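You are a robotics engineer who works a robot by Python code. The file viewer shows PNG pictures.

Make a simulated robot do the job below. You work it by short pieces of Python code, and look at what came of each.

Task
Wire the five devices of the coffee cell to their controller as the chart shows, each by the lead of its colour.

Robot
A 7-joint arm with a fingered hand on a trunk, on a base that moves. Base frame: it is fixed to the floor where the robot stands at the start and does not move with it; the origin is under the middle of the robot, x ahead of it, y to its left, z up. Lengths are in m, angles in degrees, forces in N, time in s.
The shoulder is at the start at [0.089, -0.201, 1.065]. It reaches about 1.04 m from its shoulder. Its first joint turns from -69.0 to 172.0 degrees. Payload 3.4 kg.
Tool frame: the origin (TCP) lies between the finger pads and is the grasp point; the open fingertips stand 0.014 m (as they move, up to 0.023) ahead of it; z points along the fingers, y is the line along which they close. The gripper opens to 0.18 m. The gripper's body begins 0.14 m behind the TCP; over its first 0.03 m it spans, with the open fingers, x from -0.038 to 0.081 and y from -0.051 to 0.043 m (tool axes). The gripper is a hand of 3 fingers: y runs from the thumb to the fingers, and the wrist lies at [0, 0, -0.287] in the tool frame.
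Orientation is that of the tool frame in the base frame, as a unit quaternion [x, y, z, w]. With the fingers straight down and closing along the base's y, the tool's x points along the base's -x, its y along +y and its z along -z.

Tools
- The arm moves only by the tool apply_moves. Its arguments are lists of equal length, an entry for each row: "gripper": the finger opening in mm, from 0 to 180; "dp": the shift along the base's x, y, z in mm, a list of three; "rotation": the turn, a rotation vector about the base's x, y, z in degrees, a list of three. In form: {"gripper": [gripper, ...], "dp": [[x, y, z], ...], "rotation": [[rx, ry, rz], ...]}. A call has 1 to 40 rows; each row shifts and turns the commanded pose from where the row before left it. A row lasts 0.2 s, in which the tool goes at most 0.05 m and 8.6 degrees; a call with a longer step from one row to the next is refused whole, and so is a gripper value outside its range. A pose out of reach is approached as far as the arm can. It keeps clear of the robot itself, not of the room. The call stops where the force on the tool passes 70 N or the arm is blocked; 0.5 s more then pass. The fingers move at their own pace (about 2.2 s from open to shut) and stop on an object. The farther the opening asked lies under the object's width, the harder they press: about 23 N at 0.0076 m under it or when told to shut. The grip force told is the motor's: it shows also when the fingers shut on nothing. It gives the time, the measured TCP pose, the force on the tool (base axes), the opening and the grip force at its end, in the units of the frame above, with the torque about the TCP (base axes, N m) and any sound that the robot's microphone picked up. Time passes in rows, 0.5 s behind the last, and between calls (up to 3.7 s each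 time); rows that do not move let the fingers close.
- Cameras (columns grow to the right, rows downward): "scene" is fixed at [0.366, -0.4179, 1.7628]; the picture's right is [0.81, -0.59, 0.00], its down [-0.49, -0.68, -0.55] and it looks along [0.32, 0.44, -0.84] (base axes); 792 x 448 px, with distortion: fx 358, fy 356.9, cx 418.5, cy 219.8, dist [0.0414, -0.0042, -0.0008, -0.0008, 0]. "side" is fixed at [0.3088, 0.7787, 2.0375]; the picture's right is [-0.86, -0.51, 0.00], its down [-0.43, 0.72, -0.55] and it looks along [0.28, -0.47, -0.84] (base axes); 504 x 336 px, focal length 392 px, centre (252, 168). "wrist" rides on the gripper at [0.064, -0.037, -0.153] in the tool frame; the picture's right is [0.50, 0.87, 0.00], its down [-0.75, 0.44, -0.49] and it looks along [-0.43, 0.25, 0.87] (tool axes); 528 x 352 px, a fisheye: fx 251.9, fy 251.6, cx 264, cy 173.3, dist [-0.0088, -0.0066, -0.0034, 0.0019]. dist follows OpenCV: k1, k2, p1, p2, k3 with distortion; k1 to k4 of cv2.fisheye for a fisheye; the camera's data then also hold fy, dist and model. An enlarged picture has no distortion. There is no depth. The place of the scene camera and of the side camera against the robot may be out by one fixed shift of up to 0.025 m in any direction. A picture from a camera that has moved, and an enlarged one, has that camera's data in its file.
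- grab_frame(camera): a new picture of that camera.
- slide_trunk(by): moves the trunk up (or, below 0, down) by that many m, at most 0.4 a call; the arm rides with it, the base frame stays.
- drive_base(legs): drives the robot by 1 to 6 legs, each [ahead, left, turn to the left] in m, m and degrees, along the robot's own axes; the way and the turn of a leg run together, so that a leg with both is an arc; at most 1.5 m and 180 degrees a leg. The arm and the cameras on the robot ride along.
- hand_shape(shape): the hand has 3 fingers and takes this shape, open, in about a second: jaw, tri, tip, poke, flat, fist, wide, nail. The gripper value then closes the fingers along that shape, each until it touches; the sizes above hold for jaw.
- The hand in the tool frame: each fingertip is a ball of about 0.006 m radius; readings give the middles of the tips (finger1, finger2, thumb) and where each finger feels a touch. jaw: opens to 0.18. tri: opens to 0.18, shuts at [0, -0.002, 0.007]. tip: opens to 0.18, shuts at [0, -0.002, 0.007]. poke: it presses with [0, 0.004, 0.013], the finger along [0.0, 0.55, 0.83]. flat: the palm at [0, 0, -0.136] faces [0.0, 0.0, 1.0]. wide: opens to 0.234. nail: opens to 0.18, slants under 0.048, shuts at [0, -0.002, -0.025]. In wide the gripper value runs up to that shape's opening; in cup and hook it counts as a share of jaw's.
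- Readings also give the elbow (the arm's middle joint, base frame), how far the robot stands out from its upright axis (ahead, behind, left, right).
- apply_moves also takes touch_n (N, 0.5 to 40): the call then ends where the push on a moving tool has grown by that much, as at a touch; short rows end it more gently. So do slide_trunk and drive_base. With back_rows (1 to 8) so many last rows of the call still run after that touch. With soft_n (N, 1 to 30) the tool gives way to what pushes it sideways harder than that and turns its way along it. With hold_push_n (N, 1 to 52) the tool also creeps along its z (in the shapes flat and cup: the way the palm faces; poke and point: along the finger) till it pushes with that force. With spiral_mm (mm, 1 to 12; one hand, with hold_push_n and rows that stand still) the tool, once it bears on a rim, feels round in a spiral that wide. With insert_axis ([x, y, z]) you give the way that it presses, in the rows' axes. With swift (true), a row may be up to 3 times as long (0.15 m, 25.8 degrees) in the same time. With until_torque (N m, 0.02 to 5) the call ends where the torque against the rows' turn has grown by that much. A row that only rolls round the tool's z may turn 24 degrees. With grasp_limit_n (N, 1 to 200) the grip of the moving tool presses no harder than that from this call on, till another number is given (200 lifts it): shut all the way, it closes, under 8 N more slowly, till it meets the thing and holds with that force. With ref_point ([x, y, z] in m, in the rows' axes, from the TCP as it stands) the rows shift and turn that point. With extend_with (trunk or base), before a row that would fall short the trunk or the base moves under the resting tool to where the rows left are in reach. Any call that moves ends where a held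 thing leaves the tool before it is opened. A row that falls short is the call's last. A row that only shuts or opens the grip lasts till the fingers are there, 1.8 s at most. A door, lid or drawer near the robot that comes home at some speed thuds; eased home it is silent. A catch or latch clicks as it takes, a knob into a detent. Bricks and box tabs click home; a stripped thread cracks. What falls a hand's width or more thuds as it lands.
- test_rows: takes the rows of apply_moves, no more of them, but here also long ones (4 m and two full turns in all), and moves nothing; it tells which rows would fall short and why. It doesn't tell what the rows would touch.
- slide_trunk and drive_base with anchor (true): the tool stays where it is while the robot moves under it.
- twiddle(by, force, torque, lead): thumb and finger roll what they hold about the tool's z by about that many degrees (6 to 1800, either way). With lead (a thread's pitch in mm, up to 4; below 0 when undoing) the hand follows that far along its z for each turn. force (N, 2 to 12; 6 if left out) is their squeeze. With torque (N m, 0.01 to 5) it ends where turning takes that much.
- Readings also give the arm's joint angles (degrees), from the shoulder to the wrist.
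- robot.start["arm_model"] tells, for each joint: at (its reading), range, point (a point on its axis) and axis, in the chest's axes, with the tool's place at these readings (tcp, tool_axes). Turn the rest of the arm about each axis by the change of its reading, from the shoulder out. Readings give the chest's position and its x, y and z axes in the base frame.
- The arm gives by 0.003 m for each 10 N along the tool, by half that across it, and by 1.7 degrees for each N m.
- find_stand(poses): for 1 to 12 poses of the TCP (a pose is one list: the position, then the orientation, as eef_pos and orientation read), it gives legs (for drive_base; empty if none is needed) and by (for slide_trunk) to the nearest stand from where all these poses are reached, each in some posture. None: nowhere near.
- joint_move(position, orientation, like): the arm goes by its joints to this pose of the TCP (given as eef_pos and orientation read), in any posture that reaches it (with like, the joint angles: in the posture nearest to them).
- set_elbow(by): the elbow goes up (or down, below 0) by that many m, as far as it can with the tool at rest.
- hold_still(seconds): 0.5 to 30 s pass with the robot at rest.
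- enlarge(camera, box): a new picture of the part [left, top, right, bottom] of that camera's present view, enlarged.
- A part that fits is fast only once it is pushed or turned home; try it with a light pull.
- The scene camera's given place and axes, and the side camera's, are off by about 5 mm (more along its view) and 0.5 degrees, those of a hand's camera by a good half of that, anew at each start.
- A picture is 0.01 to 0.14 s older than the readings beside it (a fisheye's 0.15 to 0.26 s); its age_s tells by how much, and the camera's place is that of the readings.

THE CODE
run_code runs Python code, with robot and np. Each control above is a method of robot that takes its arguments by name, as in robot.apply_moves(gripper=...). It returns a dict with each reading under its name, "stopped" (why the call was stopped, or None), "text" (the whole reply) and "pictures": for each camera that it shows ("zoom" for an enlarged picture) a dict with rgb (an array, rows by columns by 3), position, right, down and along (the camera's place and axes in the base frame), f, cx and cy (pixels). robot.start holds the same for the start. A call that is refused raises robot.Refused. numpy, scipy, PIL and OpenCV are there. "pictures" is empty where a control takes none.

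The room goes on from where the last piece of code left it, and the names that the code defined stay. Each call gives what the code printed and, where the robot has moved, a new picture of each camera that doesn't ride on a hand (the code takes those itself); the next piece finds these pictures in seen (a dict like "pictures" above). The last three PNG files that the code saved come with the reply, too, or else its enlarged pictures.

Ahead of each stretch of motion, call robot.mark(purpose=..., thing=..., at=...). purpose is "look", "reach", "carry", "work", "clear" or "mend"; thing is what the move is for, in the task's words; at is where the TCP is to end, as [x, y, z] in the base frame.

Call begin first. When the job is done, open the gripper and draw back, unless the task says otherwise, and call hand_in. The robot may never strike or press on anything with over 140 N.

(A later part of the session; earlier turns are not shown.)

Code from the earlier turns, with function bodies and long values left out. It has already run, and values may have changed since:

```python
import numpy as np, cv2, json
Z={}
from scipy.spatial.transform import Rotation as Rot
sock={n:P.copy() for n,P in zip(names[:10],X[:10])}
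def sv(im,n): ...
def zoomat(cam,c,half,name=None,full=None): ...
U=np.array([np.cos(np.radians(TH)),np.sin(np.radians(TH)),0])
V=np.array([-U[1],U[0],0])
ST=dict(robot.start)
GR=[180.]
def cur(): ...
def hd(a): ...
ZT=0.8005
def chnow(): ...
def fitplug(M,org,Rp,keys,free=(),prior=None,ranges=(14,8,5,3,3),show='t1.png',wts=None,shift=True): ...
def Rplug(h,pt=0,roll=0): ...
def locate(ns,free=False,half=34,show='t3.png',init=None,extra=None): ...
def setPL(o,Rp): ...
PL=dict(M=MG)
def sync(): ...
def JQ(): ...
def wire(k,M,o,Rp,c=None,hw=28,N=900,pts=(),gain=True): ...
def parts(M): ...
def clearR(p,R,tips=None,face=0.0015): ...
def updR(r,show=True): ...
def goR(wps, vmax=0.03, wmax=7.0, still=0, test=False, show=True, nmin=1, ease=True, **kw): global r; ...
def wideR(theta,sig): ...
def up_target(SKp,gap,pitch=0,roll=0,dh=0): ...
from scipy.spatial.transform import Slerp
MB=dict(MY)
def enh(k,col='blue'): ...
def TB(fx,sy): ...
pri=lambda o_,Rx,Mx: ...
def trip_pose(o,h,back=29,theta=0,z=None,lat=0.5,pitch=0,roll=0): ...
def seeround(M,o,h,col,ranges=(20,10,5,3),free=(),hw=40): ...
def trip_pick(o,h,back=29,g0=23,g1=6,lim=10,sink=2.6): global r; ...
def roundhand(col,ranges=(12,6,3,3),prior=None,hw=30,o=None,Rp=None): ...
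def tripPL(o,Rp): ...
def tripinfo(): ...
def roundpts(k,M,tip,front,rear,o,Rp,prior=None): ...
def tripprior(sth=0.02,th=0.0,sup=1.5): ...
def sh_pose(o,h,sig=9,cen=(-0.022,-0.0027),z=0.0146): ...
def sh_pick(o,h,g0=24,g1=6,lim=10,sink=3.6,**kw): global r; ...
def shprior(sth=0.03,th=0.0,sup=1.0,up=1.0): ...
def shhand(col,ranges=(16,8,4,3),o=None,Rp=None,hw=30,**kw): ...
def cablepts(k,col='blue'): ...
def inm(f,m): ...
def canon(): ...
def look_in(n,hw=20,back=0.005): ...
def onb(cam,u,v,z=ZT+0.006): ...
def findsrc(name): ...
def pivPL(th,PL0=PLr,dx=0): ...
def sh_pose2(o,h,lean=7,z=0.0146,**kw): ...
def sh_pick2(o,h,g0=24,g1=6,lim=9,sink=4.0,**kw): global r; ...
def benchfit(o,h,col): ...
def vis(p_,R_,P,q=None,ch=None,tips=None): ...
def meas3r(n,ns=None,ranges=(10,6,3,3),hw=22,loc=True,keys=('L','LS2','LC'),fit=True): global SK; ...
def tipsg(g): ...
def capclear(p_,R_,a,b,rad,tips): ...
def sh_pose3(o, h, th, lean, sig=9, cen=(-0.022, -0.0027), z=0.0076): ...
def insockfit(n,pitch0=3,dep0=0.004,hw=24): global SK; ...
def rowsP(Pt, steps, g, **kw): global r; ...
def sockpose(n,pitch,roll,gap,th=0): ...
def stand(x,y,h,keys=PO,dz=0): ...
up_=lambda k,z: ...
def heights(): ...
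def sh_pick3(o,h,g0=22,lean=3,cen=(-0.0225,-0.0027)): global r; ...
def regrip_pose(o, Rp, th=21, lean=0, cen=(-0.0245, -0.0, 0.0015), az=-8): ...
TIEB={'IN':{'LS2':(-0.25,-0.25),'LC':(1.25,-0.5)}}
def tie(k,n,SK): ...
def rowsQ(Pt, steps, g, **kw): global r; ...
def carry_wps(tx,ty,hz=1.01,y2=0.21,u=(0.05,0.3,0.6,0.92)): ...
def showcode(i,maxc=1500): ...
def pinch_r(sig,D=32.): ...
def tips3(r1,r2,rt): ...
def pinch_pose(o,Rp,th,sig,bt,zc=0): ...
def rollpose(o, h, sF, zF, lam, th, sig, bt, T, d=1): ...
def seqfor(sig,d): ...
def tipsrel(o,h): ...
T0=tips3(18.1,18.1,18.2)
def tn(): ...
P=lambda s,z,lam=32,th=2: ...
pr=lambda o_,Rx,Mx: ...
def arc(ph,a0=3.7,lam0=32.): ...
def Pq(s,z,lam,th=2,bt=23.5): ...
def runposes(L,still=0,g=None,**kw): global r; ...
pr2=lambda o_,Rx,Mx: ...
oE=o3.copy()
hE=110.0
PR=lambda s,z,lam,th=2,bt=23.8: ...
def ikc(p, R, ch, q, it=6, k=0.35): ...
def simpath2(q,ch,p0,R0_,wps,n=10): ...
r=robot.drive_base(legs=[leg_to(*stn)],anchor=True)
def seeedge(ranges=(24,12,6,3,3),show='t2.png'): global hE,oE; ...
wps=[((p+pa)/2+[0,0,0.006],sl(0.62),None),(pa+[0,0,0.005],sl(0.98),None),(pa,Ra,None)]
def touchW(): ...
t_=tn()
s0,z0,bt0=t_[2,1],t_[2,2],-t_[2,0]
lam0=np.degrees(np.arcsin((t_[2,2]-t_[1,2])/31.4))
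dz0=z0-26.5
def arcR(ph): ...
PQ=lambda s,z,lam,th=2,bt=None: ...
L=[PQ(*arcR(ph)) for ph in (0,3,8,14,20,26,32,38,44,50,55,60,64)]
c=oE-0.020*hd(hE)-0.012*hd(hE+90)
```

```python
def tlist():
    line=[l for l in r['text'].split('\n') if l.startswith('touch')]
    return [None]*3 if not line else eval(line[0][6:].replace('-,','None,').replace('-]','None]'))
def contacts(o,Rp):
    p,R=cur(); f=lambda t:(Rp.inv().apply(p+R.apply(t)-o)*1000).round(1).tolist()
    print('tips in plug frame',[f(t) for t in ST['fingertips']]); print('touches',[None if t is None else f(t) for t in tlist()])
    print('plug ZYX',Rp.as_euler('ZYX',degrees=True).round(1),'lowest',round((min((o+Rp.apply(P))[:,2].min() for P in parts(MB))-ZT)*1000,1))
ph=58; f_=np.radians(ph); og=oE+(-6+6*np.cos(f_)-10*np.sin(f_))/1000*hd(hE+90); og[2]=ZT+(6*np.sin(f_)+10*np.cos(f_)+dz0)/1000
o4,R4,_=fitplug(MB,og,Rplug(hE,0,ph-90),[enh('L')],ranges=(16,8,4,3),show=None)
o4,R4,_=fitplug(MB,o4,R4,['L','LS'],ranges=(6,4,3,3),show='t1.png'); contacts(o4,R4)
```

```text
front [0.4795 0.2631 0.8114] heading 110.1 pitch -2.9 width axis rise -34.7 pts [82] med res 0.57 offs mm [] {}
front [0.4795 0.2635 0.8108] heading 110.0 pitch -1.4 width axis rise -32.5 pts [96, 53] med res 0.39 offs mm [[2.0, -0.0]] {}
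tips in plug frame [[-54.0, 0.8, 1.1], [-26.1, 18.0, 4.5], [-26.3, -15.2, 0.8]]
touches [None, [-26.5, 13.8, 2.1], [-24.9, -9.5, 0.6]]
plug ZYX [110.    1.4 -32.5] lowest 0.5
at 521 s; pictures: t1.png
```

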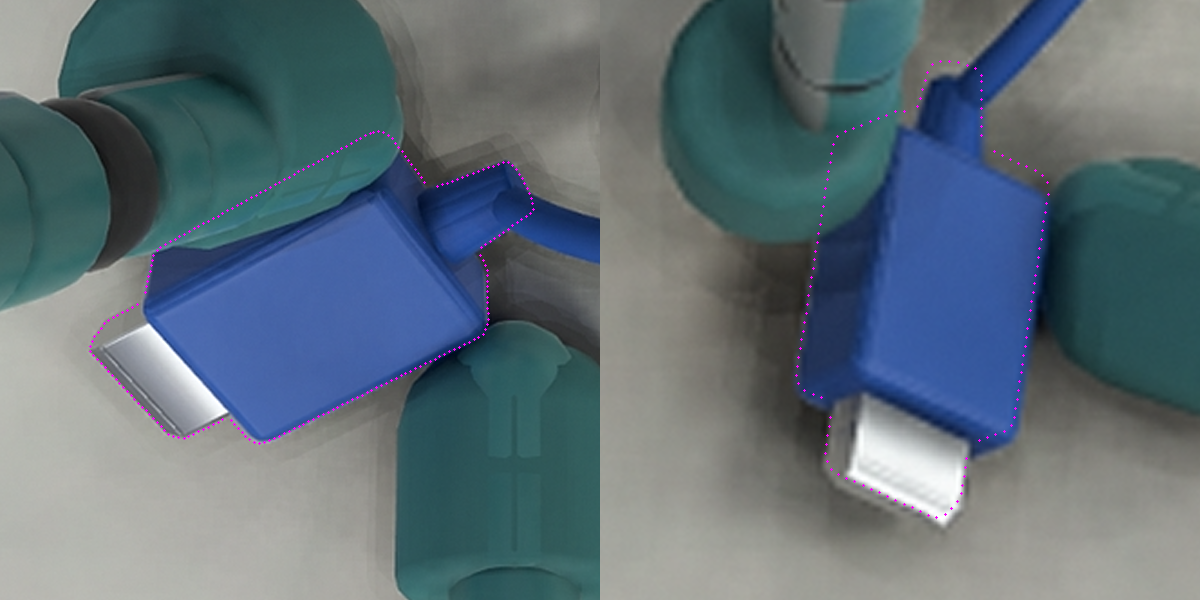

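```python
t_=tn(); sF2=t_[1,1]; zF2=t_[1,2]; btn=-t_[1,0]; lamn=np.degrees(np.arcsin((t_[2,2]-t_[1,2])/31.4)); print(sF2,zF2,btn,lamn)
def PL2(s,z,lam,th):
    R=Rplug(hE,0,-lam)*wideR(th,150).inv(); P_=oE-btn/1000*hd(hE)+s/1000*hd(hE+90); P_[2]=ZT+z/1000; return P_-R.apply(T0[1]),R
L=[PL2(sF2,zF2,lamn,2),PL2(sF2,zF2+0.2,lamn-2,2)]+[PL2(sF2-ds,zF2+dz,lam,th) for ds,dz,lam,th in ((0.5,0.6,18.5,1.7),(1.0,1.0,14,1.4),(1.5,1.3,9.5,1.2),(2,1.4,5,1),(2.3,1.2,1.5,1),(2.4,0.6,0,1),(2.4,-0.2,0,1),(2.4,-1.0,0,1),(2.4,-1.8,0,1))]
runposes(L,still=3,g=[19.5],grasp_limit_n=2.5)
sync(); print(tn().round(1))
c=oE-0.020*hd(hE)-0.014*hd(hE+90); c[2]=ZT+0.006; Z['L']=zoomat('wrist',c,60); Z['LS']=zoomat('side',c,15); Z['LC']=zoomat('scene',c,15)
og=oE-0.0135*hd(hE+90); og[2]=ZT+0.006
o4,R4,_=fitplug(MB,og,Rplug(hE,0,-3),[enh('L')],ranges=(20,10,5,3,3),show='t2.png'); contacts(o4,R4)
sv(np.hstack([wire(k,None,oE,Rplug(hE,0,90),c=c,hw=36,N=640) for k in ('L','LS','LC')]),'t1.png')
```

```text
4.465281220104975 6.27598922843553 26.023247405400802 24.890619609538195
stopped: None
clock: 524.1
eef_pos: [0.4933, 0.2309, 0.8132]
ft_force: [0.5, 0.5, 5.2]
mean force: [0.65, 0.84, 3.83]
moment: [0.04, -0.01, -0.02]
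opening: 0.0221
grasp_force: 2.2
fingertips: [[0.0105, 0.0066, 0.0057], [-0.0135, 0.0102, 0.007], [-0.0004, -0.0172, 0.0066]]
touch: [-, [-0.0123, 0.007, 0.0076], [-0.0012, -0.0125, 0.0076]]
joint angles: [52.8, 73.5, -68.4, 100.7, -103.6, 75.6, 57.4]
elbow: [0.6249, -0.0951, 1.1957]
robot x, y, heading: [0.0452, -0.1415, 80.2]
B over bench 0.304 A 0.304
sync: moved [-0.5 -0.3  1. ] deg 0.30
[[-53.5 -13.5   6.8]
 [-26.4   2.2   7.2]
 [-26.3 -29.2   7.3]]
front [0.4815 0.2628 0.8092] heading 112.1 pitch -0.8 width axis rise -1.3 pts [81] med res 0.60 offs mm [] {}
tips in plug frame [[-46.4, 2.6, -1.4], [-26.8, 16.9, -1.9], [-25.7, -13.4, -2.0]]
touches [None, [-26.4, 13.6, -2.5], [-27.1, -8.9, -3.0]]
plug ZYX [112.1   0.8  -1.3] lowest 2.5
at 524 s; pictures: scene, side, t2.png, t1.png
```

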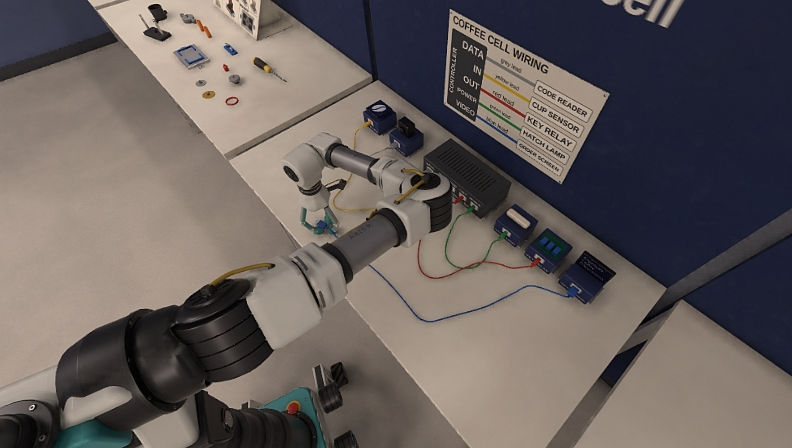

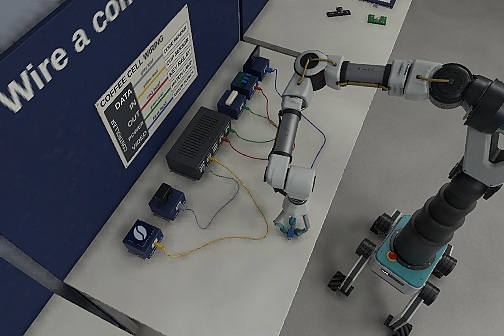

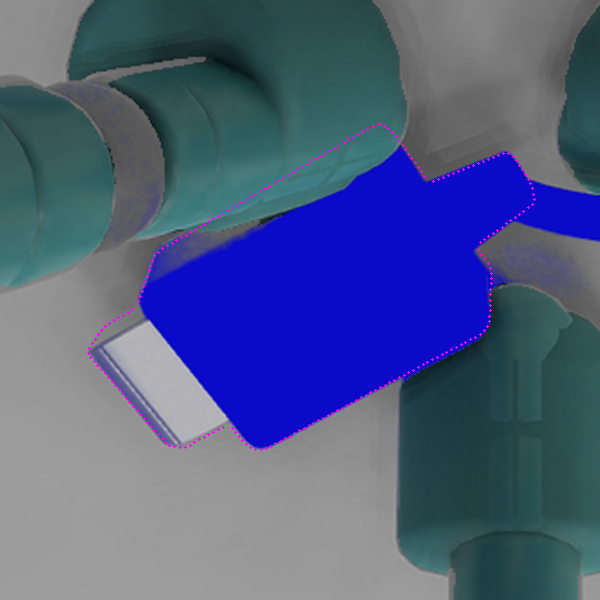

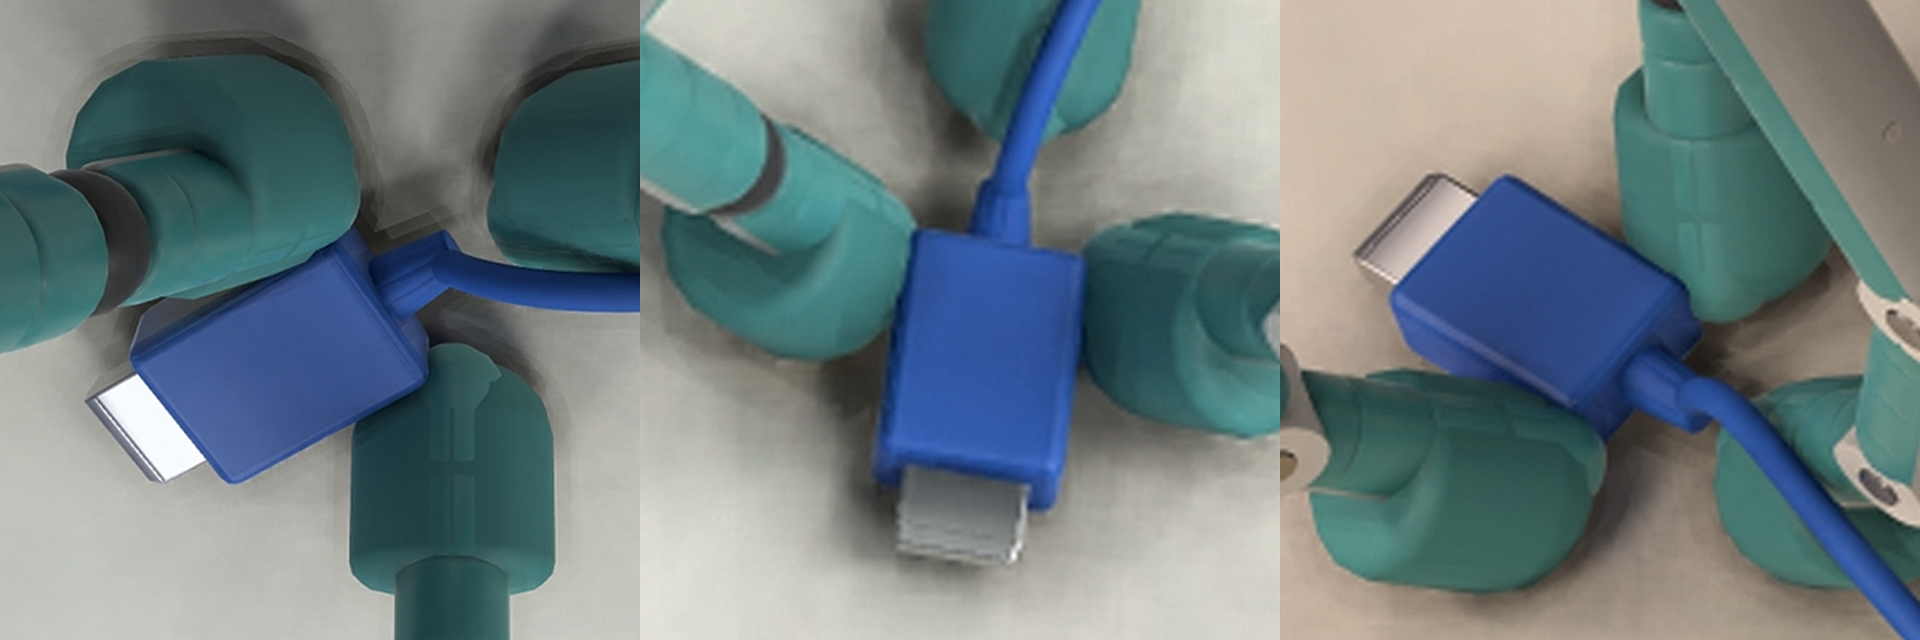

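```python
p,R=cur(); zt_=(p+R.apply(T0[1]))[2]
for dzz in (0.0012,0.0024):
    pr=lambda o_,Rx,Mx:[Rx.apply([1,0,0])[2]/0.003,(o_[2]-(zt_-dzz))/0.0001]
    o5,R5,_=fitplug(MB,np.r_[o4[:2],zt_-dzz],Rplug(111,0,-1),['L'],prior=pr,ranges=(10,5,3,3),show='t2.png'); contacts(o5,R5)
c=o5-0.024*hd(hE); Z['L']=zoomat('wrist',c,46); Z['LS']=zoomat('side',c,10); Z['LC']=zoomat('scene',c,10)
TT=list(p+R.apply(np.array(ST['fingertips'])))
sv(wire('L',MB,o5,R5,c=c,hw=24,N=1000,pts=TT),'t1.png')
sv(np.hstack([wire(k,MB,o5,R5,c=c,hw=26,N=800,pts=TT) for k in ('LS','LC')]),'t3.png')
```

```text
front [0.48   0.2626 0.8065] heading 115.5 pitch -7.4 width axis rise 5.9 pts [66] med res 0.30 offs mm [] {}
tips in plug frame [[-46.4, 3.5, -4.6], [-26.0, 16.7, -4.4], [-26.8, -13.4, -0.8]]
touches [None, [-25.7, 13.3, -4.6], [-27.8, -9.0, -2.5]]
plug ZYX [115.5   7.4   6. ] lowest -0.5
front [0.4794 0.2624 0.8053] heading 112.7 pitch -0.0 width axis rise 3.5 pts [62] med res 0.22 offs mm [] {}
tips in plug frame [[-46.8, 1.2, 2.9], [-27.1, 15.2, 1.0], [-26.2, -15.0, 3.4]]
touches [None, [-26.7, 11.8, 0.7], [-27.6, -10.6, 2.1]]
plug ZYX [112.7   0.    3.5] lowest -1.7
at 524 s; pictures: t2.png, t1.png, t3.png
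```

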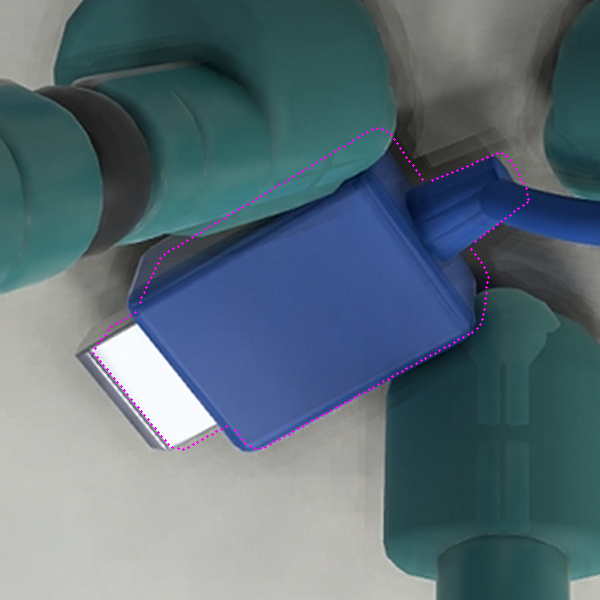

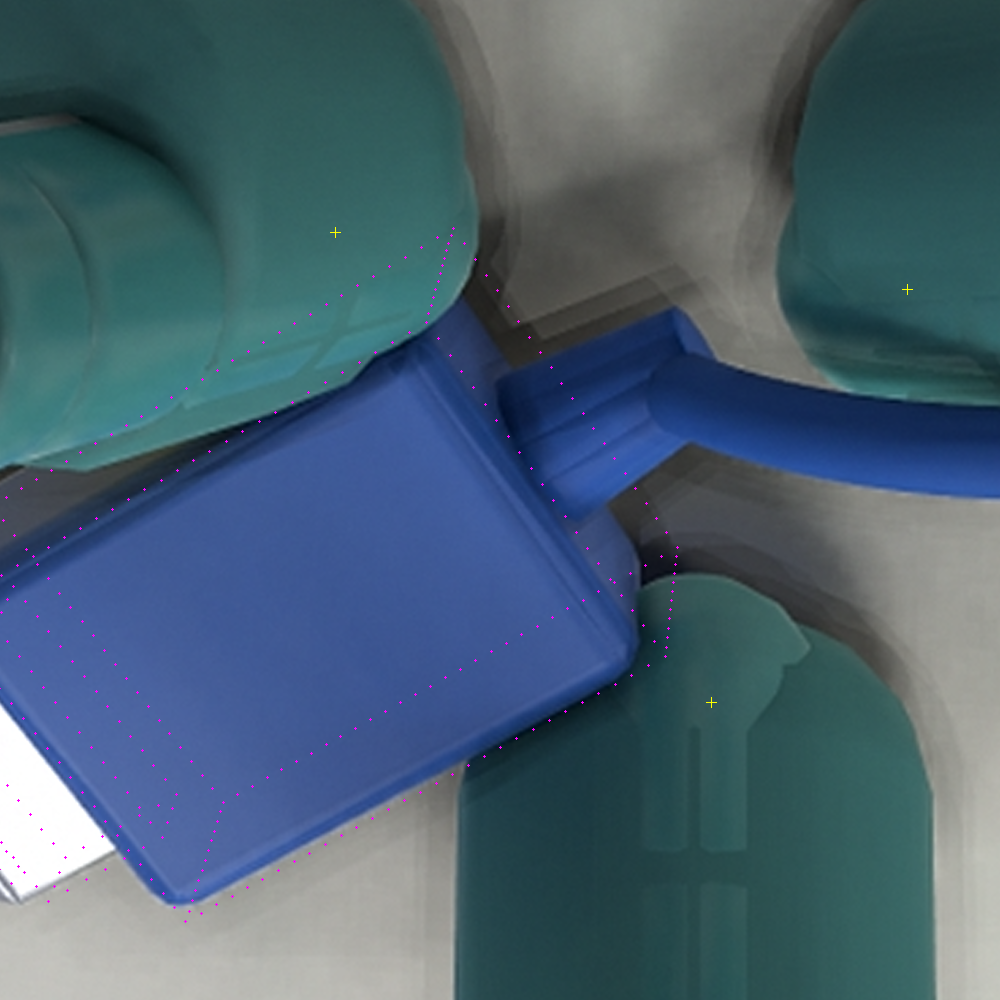

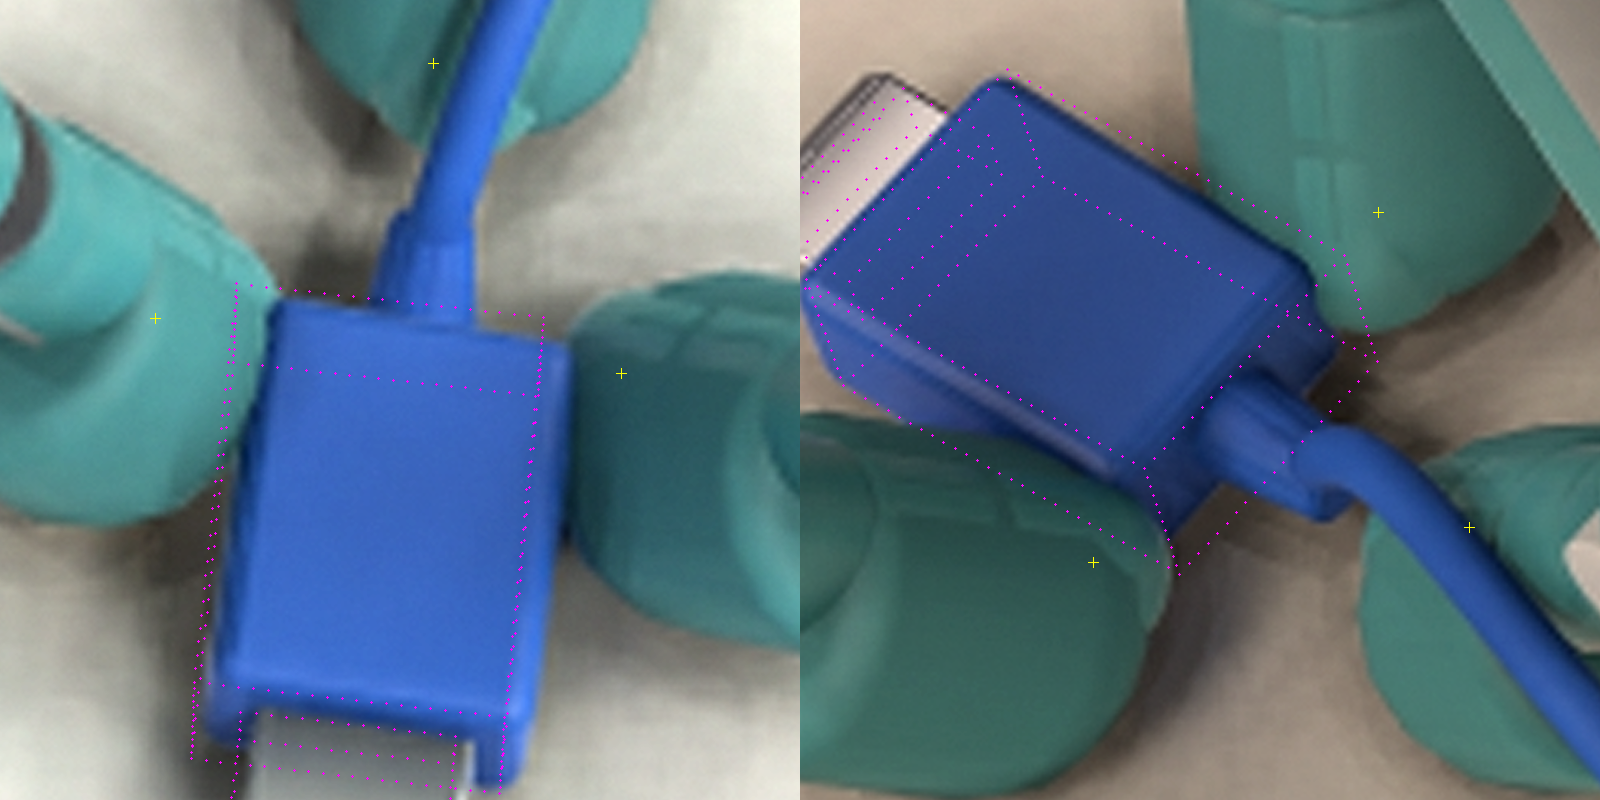

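```python
c=o5-0.014*hd(hE); Z['L']=zoomat('wrist',c,52)
for dzz in (0.0,0.0012,0.0024):
    pr=lambda o_,Rx,Mx:[Rx.apply([1,0,0])[2]/0.002,Rx.apply([0,1,0])[2]/0.003,(o_[2]-(zt_-dzz))/0.00005]
    o5,R5,_=fitplug(MB,np.r_[o4[:2],zt_-dzz],Rplug(111,0,0),[enh('L')],prior=pr,ranges=(14,8,5,3,3),show='t2.png' if dzz==0.0012 else None); contacts(o5,R5)
for k in ('LS','LC'):
    Z[k]=zoomat({'LS':'side','LC':'scene'}[k],c,13)
    o6,R6,_=fitplug(MB,np.r_[o4[:2],ZT+0.006]-[0.002,0,0],Rplug(111,0,0),[enh(k)],prior=lambda o_,Rx,Mx:[(o_[2]-ZT-0.006)/0.0002],ranges=(10,5,3,3),show='t1.png' if k=='LS' else 't3.png'); print(R6.as_euler('ZYX',degrees=True).round(1))
```

```text
front [0.4805 0.2632 0.8077] heading 111.5 pitch 0.0 width axis rise -0.0 pts [89] med res 0.55 offs mm [] {}
tips in plug frame [[-47.2, 1.3, 0.6], [-27.8, 15.8, -0.4], [-26.3, -14.5, 0.1]]
touches [None, [-27.3, 12.4, -1.0], [-27.8, -10.0, -1.0]]
plug ZYX [111.5  -0.   -0. ] lowest 1.2
front [0.481  0.2629 0.8088] heading 112.2 pitch -0.0 width axis rise -0.0 pts [90] med res 0.73 offs mm [] {}
tips in plug frame [[-46.6, 2.3, -0.5], [-27.0, 16.6, -1.5], [-25.9, -13.8, -1.0]]
touches [None, [-26.6, 13.2, -2.1], [-27.4, -9.2, -2.1]]
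plug ZYX [112.2   0.   -0. ] lowest 2.3
front [0.4811 0.2628 0.8088] heading 112.2 pitch -0.0 width axis rise -0.0 pts [92] med res 0.70 offs mm [] {}
tips in plug frame [[-46.6, 2.3, -0.6], [-27.0, 16.6, -1.6], [-25.9, -13.7, -1.1]]
touches [None, [-26.6, 13.2, -2.1], [-27.3, -9.2, -2.1]]
plug ZYX [112.2   0.   -0. ] lowest 2.3
front [0.4781 0.2628 0.8065] heading 111.2 pitch -3.6 width axis rise -10.9 pts [61] med res 0.45 offs mm [] {}
[111.2   3.6 -10.9]
front [0.4787 0.2633 0.8065] heading 110.8 pitch 2.5 width axis rise 4.0 pts [72] med res 0.53 offs mm [] {}
[110.8  -2.5   4. ]
at 524 s; pictures: t2.png, t1.png, t3.png
```

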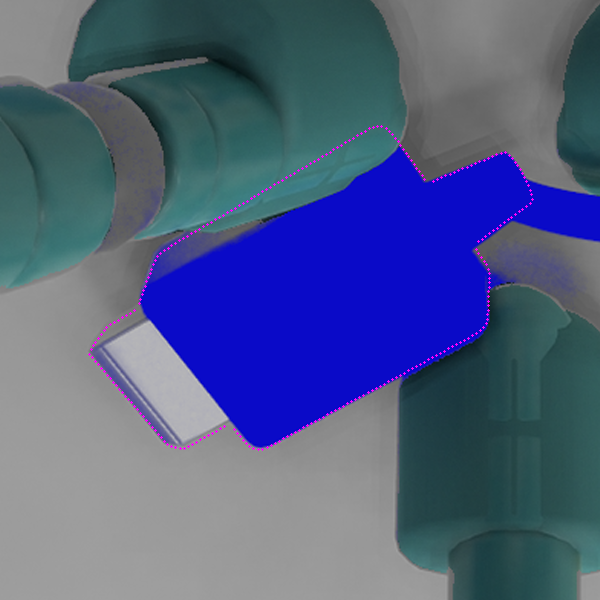

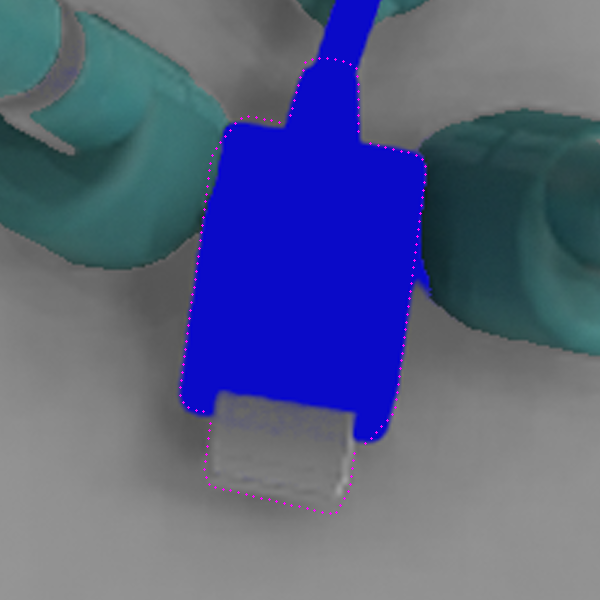

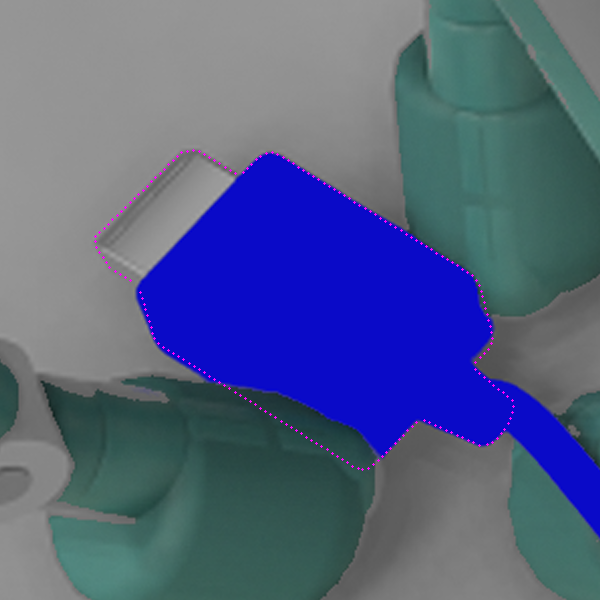

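```python
pr=lambda o_,Rx,Mx:[Rx.apply([1,0,0])[2]/0.002,Rx.apply([0,1,0])[2]/0.003,(o_[2]-zt_)/0.00005]
o5,R5,_=fitplug(MB,np.r_[o4[:2],zt_],Rplug(111,0,0),[enh('L')],prior=pr,ranges=(8,5,3,3),show=None); PL['M']=MB; setPL(o5,R5)
Z['ref']=zoomat('wrist',o5-0.014*hd(hE),52); PL0=dict(PL)
pv,Rv=up_target(sock['VIDEO']+0.002*U,0.008)
robot.mark(purpose='carry',thing='blue plug to the VIDEO socket',at=[float(x) for x in pv])
r=robot.apply_moves(gripper=[GR[0]]*9,dp=[[0,0,1.5],[0,0,2],[0,0,2.5],[0,0,3],[0,0,2]]+[[0,0,0]]*4,rotation=[[0,0,0]]*9,grasp_limit_n=3); updR(r)
def inhandB(ranges=(10,5,3,3),show='t2.png',keys=('L',)):
    sync(); p,R=cur(); o=p+R.apply(PL['o']); Rp=R*PL['R']; Z['L']=zoomat('wrist',o-Rp.apply([0.014,0,0]),52)
    T_=p+R.apply(np.array(ST['fingertips'])[1:]); mid=T_.mean(0)
    pr=lambda o_,Rx,Mx:[Rx.inv().apply(mid-o_)[1]/0.0005,Rx.inv().apply(mid-o_)[2]/0.001]
    o,Rp,_=fitplug(MB,o,Rp,[enh(k) for k in keys],prior=pr,ranges=ranges,show=show); setPL(o,Rp); contacts(o,Rp); return o,Rp
o,Rp=inhandB()
a_=Z['ref']['rgb']; b_=Z['L']['rgb']; sv(np.hstack([cv2.resize(x,None,fx=1.7,fy=1.7,interpolation=cv2.INTER_CUBIC) for x in (a_,b_)]),'t1.png')
```

```text
front [0.481  0.2629 0.8088] heading 112.3 pitch -0.0 width axis rise -0.0 pts [90] med res 0.70 offs mm [] {}
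tool: front [-29.7762 -17.0186   6.0135] theta 178.9 skew -27.6 | tips behind front [46.6 27.  25.9] tips above axis [0.5 1.3 1.1]
stopped: None
clock: 526.0
eef_pos: [0.493, 0.2312, 0.8227]
ft_force: [-0.5, 0.1, -0.5]
mean force: [0.12, -0.36, -0.22]
moment: [0.01, 0.04, 0.0]
opening: 0.0208
grasp_force: 3.3
fingertips: [[0.0102, 0.0054, 0.0046], [-0.0142, 0.0117, 0.0073], [0.0001, -0.016, 0.0069]]
touch: [-, [-0.0106, 0.0068, 0.0061], [-0.0013, -0.0121, 0.0074]]
joint angles: [53.4, 73.8, -67.9, 101.3, -103.2, 76.8, 57.5]
elbow: [0.6233, -0.0933, 1.1954]
robot x, y, heading: [0.0452, -0.1415, 80.2]
B over bench 0.313 A 0.313
sync: moved [ 0.7 -1.7 -0.1] deg 0.22
front [0.481  0.2605 0.8142] heading 113.1 pitch -3.8 width axis rise -4.2 pts [90] med res 0.66 offs mm [] {}
tool: front [-29.5895 -15.4125   8.9037] theta 174.8 skew -26.6 | tips behind front [45.1 26.  26.3] tips above axis [-0.7 -0.2  0.7]
tips in plug frame [[-45.1, 0.6, 0.7], [-26.0, 17.3, 0.7], [-26.3, -13.8, -1.1]]
touches [None, [-27.1, 11.2, 1.4], [-26.8, -9.7, -1.4]]
plug ZYX [113.1   3.8  -4.2] lowest 7.2
at 526 s; pictures: scene, side, t2.png, t1.png
```

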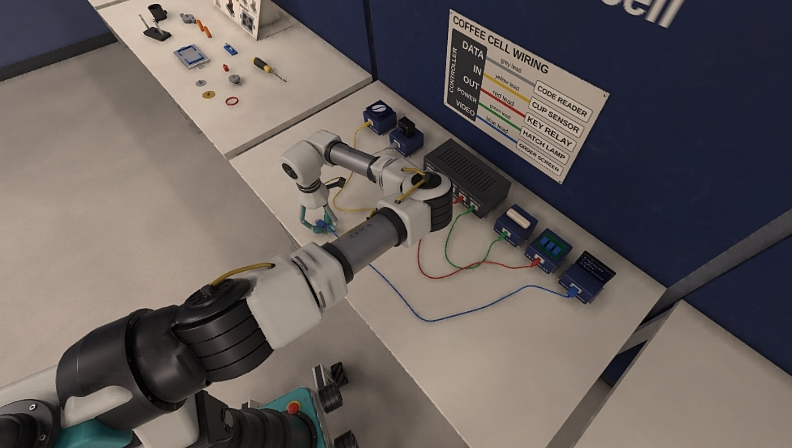

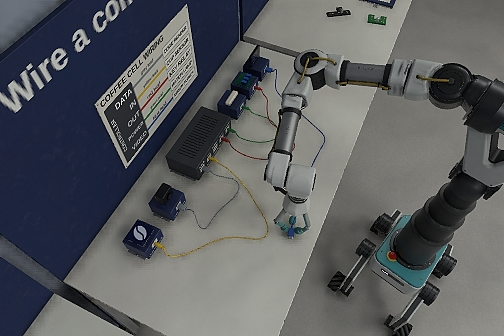

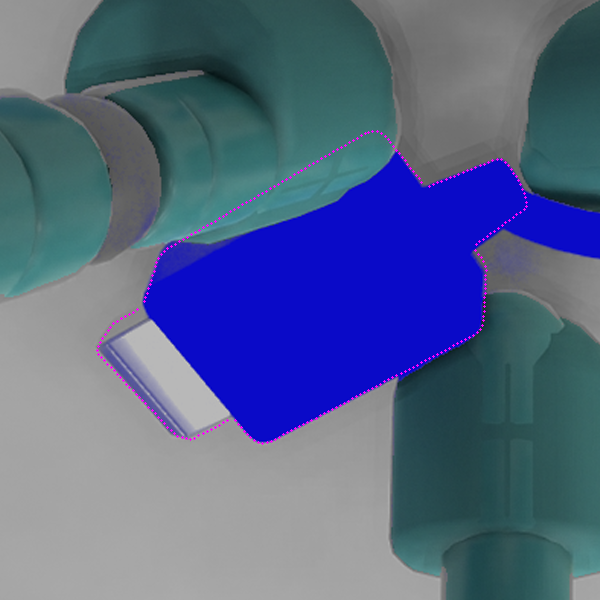

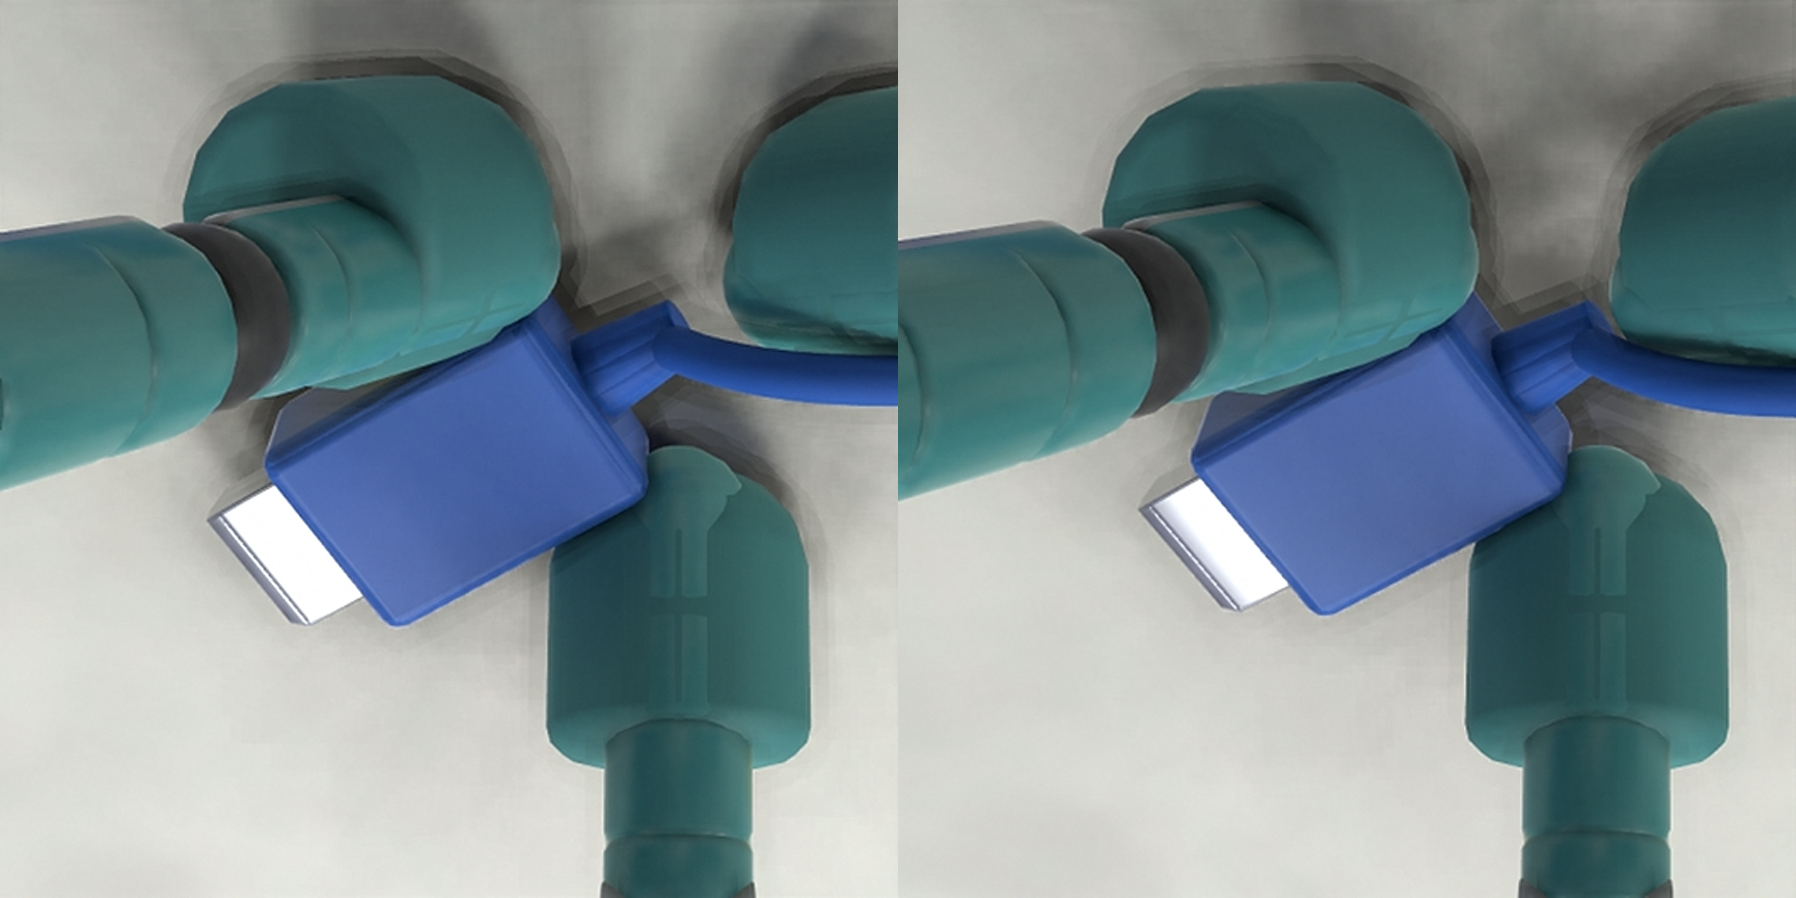

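```python
SK=sock['VIDEO']+0.0023*U; p,R=cur()
t,Rt=up_target(SK,0.020); sl=Slerp([0,1],Rot.concatenate([R,Rt])); print(t,clearR(t,Rt),'tilt',np.degrees(np.arccos(-Rt.apply([0,0,1])[2])))
wps=[(p+[0.012,-0.008,0.035],sl(0.08),None),(p+(t-p)*0.45+[0,0,0.075],sl(0.55),None),(t-0.05*U+[0,0,0.035],sl(0.93),None),(t-0.012*U+[0,0,0.006],Rt,None),(t,Rt,None)]
print(simpath2(JQ(),chnow(),p,R,[(a,b) for a,b,_ in wps]))
if goR(wps,vmax=0.025,wmax=6,test=True):
    goR(wps,vmax=0.025,wmax=6,still=4)
    sync(); p,R=cur(); o=p+R.apply(PL['o']); Rp=R*PL['R']; c=o-0.006*U
    Z['L']=zoomat('wrist',c,62); Z['LS2']=zoomat('side',c,18); Z['LC']=zoomat('scene',c,20)
    sv(np.hstack([wire(k,MB,o,Rp,c=c,hw=46,N=640,pts=[SK]) for k in ('L','LS2','LC')]),'t1.png')
```

```text
[0.8245 0.0971 0.8466] {'table': 42.5, 'palm': 182.4, 'wrist': 200.9} tilt 6.165287227351588
[(array([ 72.,  78., -87., 102., -98.,  75.,  64.]), 39, 4, np.float64(0.0), np.float64(1.23)), (array([ 45.,  93., -57.,  96., -90.,  73.,  93.]), 40, 4, np.float64(0.0), np.float64(1.28)), (array([ 32., 102., -61.,  82., -76.,  57., 110.]), 44, 4, np.float64(0.0), np.float64(1.32)), (array([ 24.,  97., -54.,  72., -74.,  56., 111.]), 46, 2, np.float64(0.0), np.float64(1.29)), (array([ 22.,  95., -52.,  69., -73.,  57., 109.]), 50, 2, np.float64(0.0), np.float64(1.28))]
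22 every row is in reach
stopped: None
clock: 533.1
eef_pos: [0.825, 0.0995, 0.8462]
ft_force: [-0.4, 0.5, 0.0]
mean force: [0.08, -0.19, -0.22]
moment: [0.03, -0.03, 0.01]
opening: 0.0208
grasp_force: 3.3
fingertips: [[0.0102, 0.0054, 0.0046], [-0.0142, 0.0117, 0.0073], [0.0001, -0.016, 0.0069]]
touch: [-, [-0.0109, 0.0069, 0.0067], [-0.002, -0.012, 0.0074]]
joint angles: [49.7, 94.7, -75.5, 70.4, -78.6, 59.5, 111.4]
elbow: [0.6318, -0.2073, 1.2743]
robot x, y, heading: [0.0452, -0.1415, 80.2]
B over bench 0.336 A 0.335
sync: moved [ 0.4 -0.4 -0.2] deg 0.17
at 533 s; pictures: scene, side, t1.png
```

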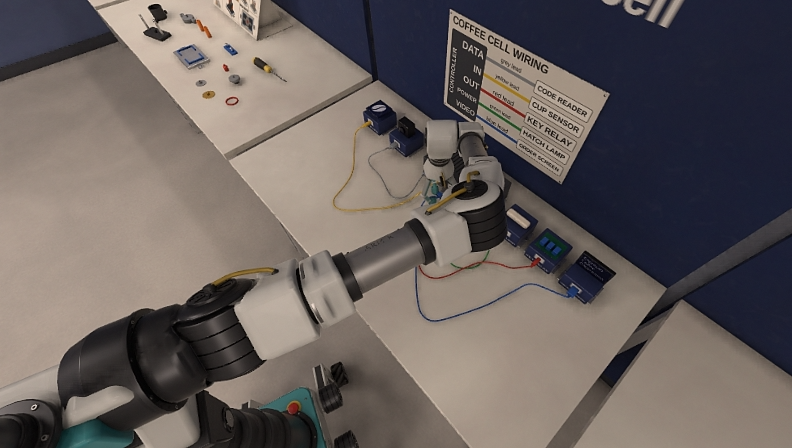

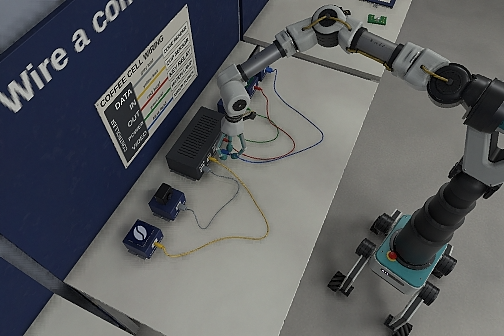

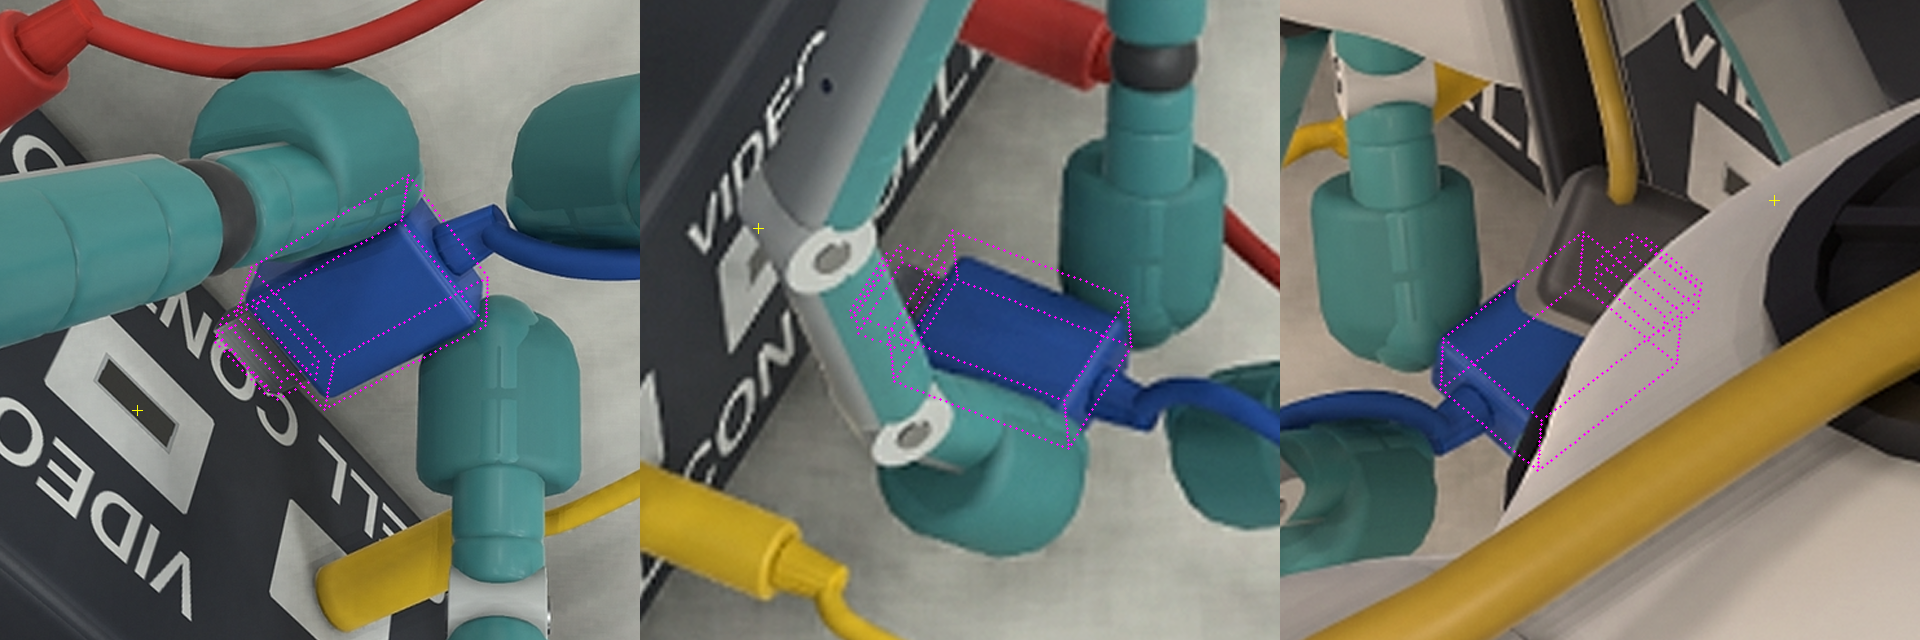

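```python
print(findsrc('tie')); print(findsrc('rel')); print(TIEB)
SK,RK=locate(['VIDEO','IN'],show='t3.png',init=SK-sock['VIDEO'])
p,R=cur(); o=p+R.apply(PL['o']); Rp=R*PL['R']; c=o-0.008*U
Z['L']=zoomat('wrist',c,50); Z['LS2']=zoomat('side',c+0.012*V,22)
sv(wire('L',None,o,Rp,c=c,hw=28,N=1100),'t1.png')
sv(wire('LS2',None,o,Rp,c=c+0.012*V,hw=58,N=1100,pts=[SK,SK+sock['IN']-sock['VIDEO']]),'t2.png')
```

```text
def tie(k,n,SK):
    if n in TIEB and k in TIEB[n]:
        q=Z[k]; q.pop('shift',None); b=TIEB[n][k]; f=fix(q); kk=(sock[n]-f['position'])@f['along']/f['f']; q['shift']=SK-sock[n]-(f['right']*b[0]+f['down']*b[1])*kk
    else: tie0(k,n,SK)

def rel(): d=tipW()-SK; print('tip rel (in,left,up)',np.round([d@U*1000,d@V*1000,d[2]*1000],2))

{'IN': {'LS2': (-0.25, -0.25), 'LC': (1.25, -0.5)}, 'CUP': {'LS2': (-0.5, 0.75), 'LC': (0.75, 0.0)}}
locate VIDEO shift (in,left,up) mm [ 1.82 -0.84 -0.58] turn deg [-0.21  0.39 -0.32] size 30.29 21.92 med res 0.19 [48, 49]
at 538 s; pictures: t3.png, t1.png, t2.png
```

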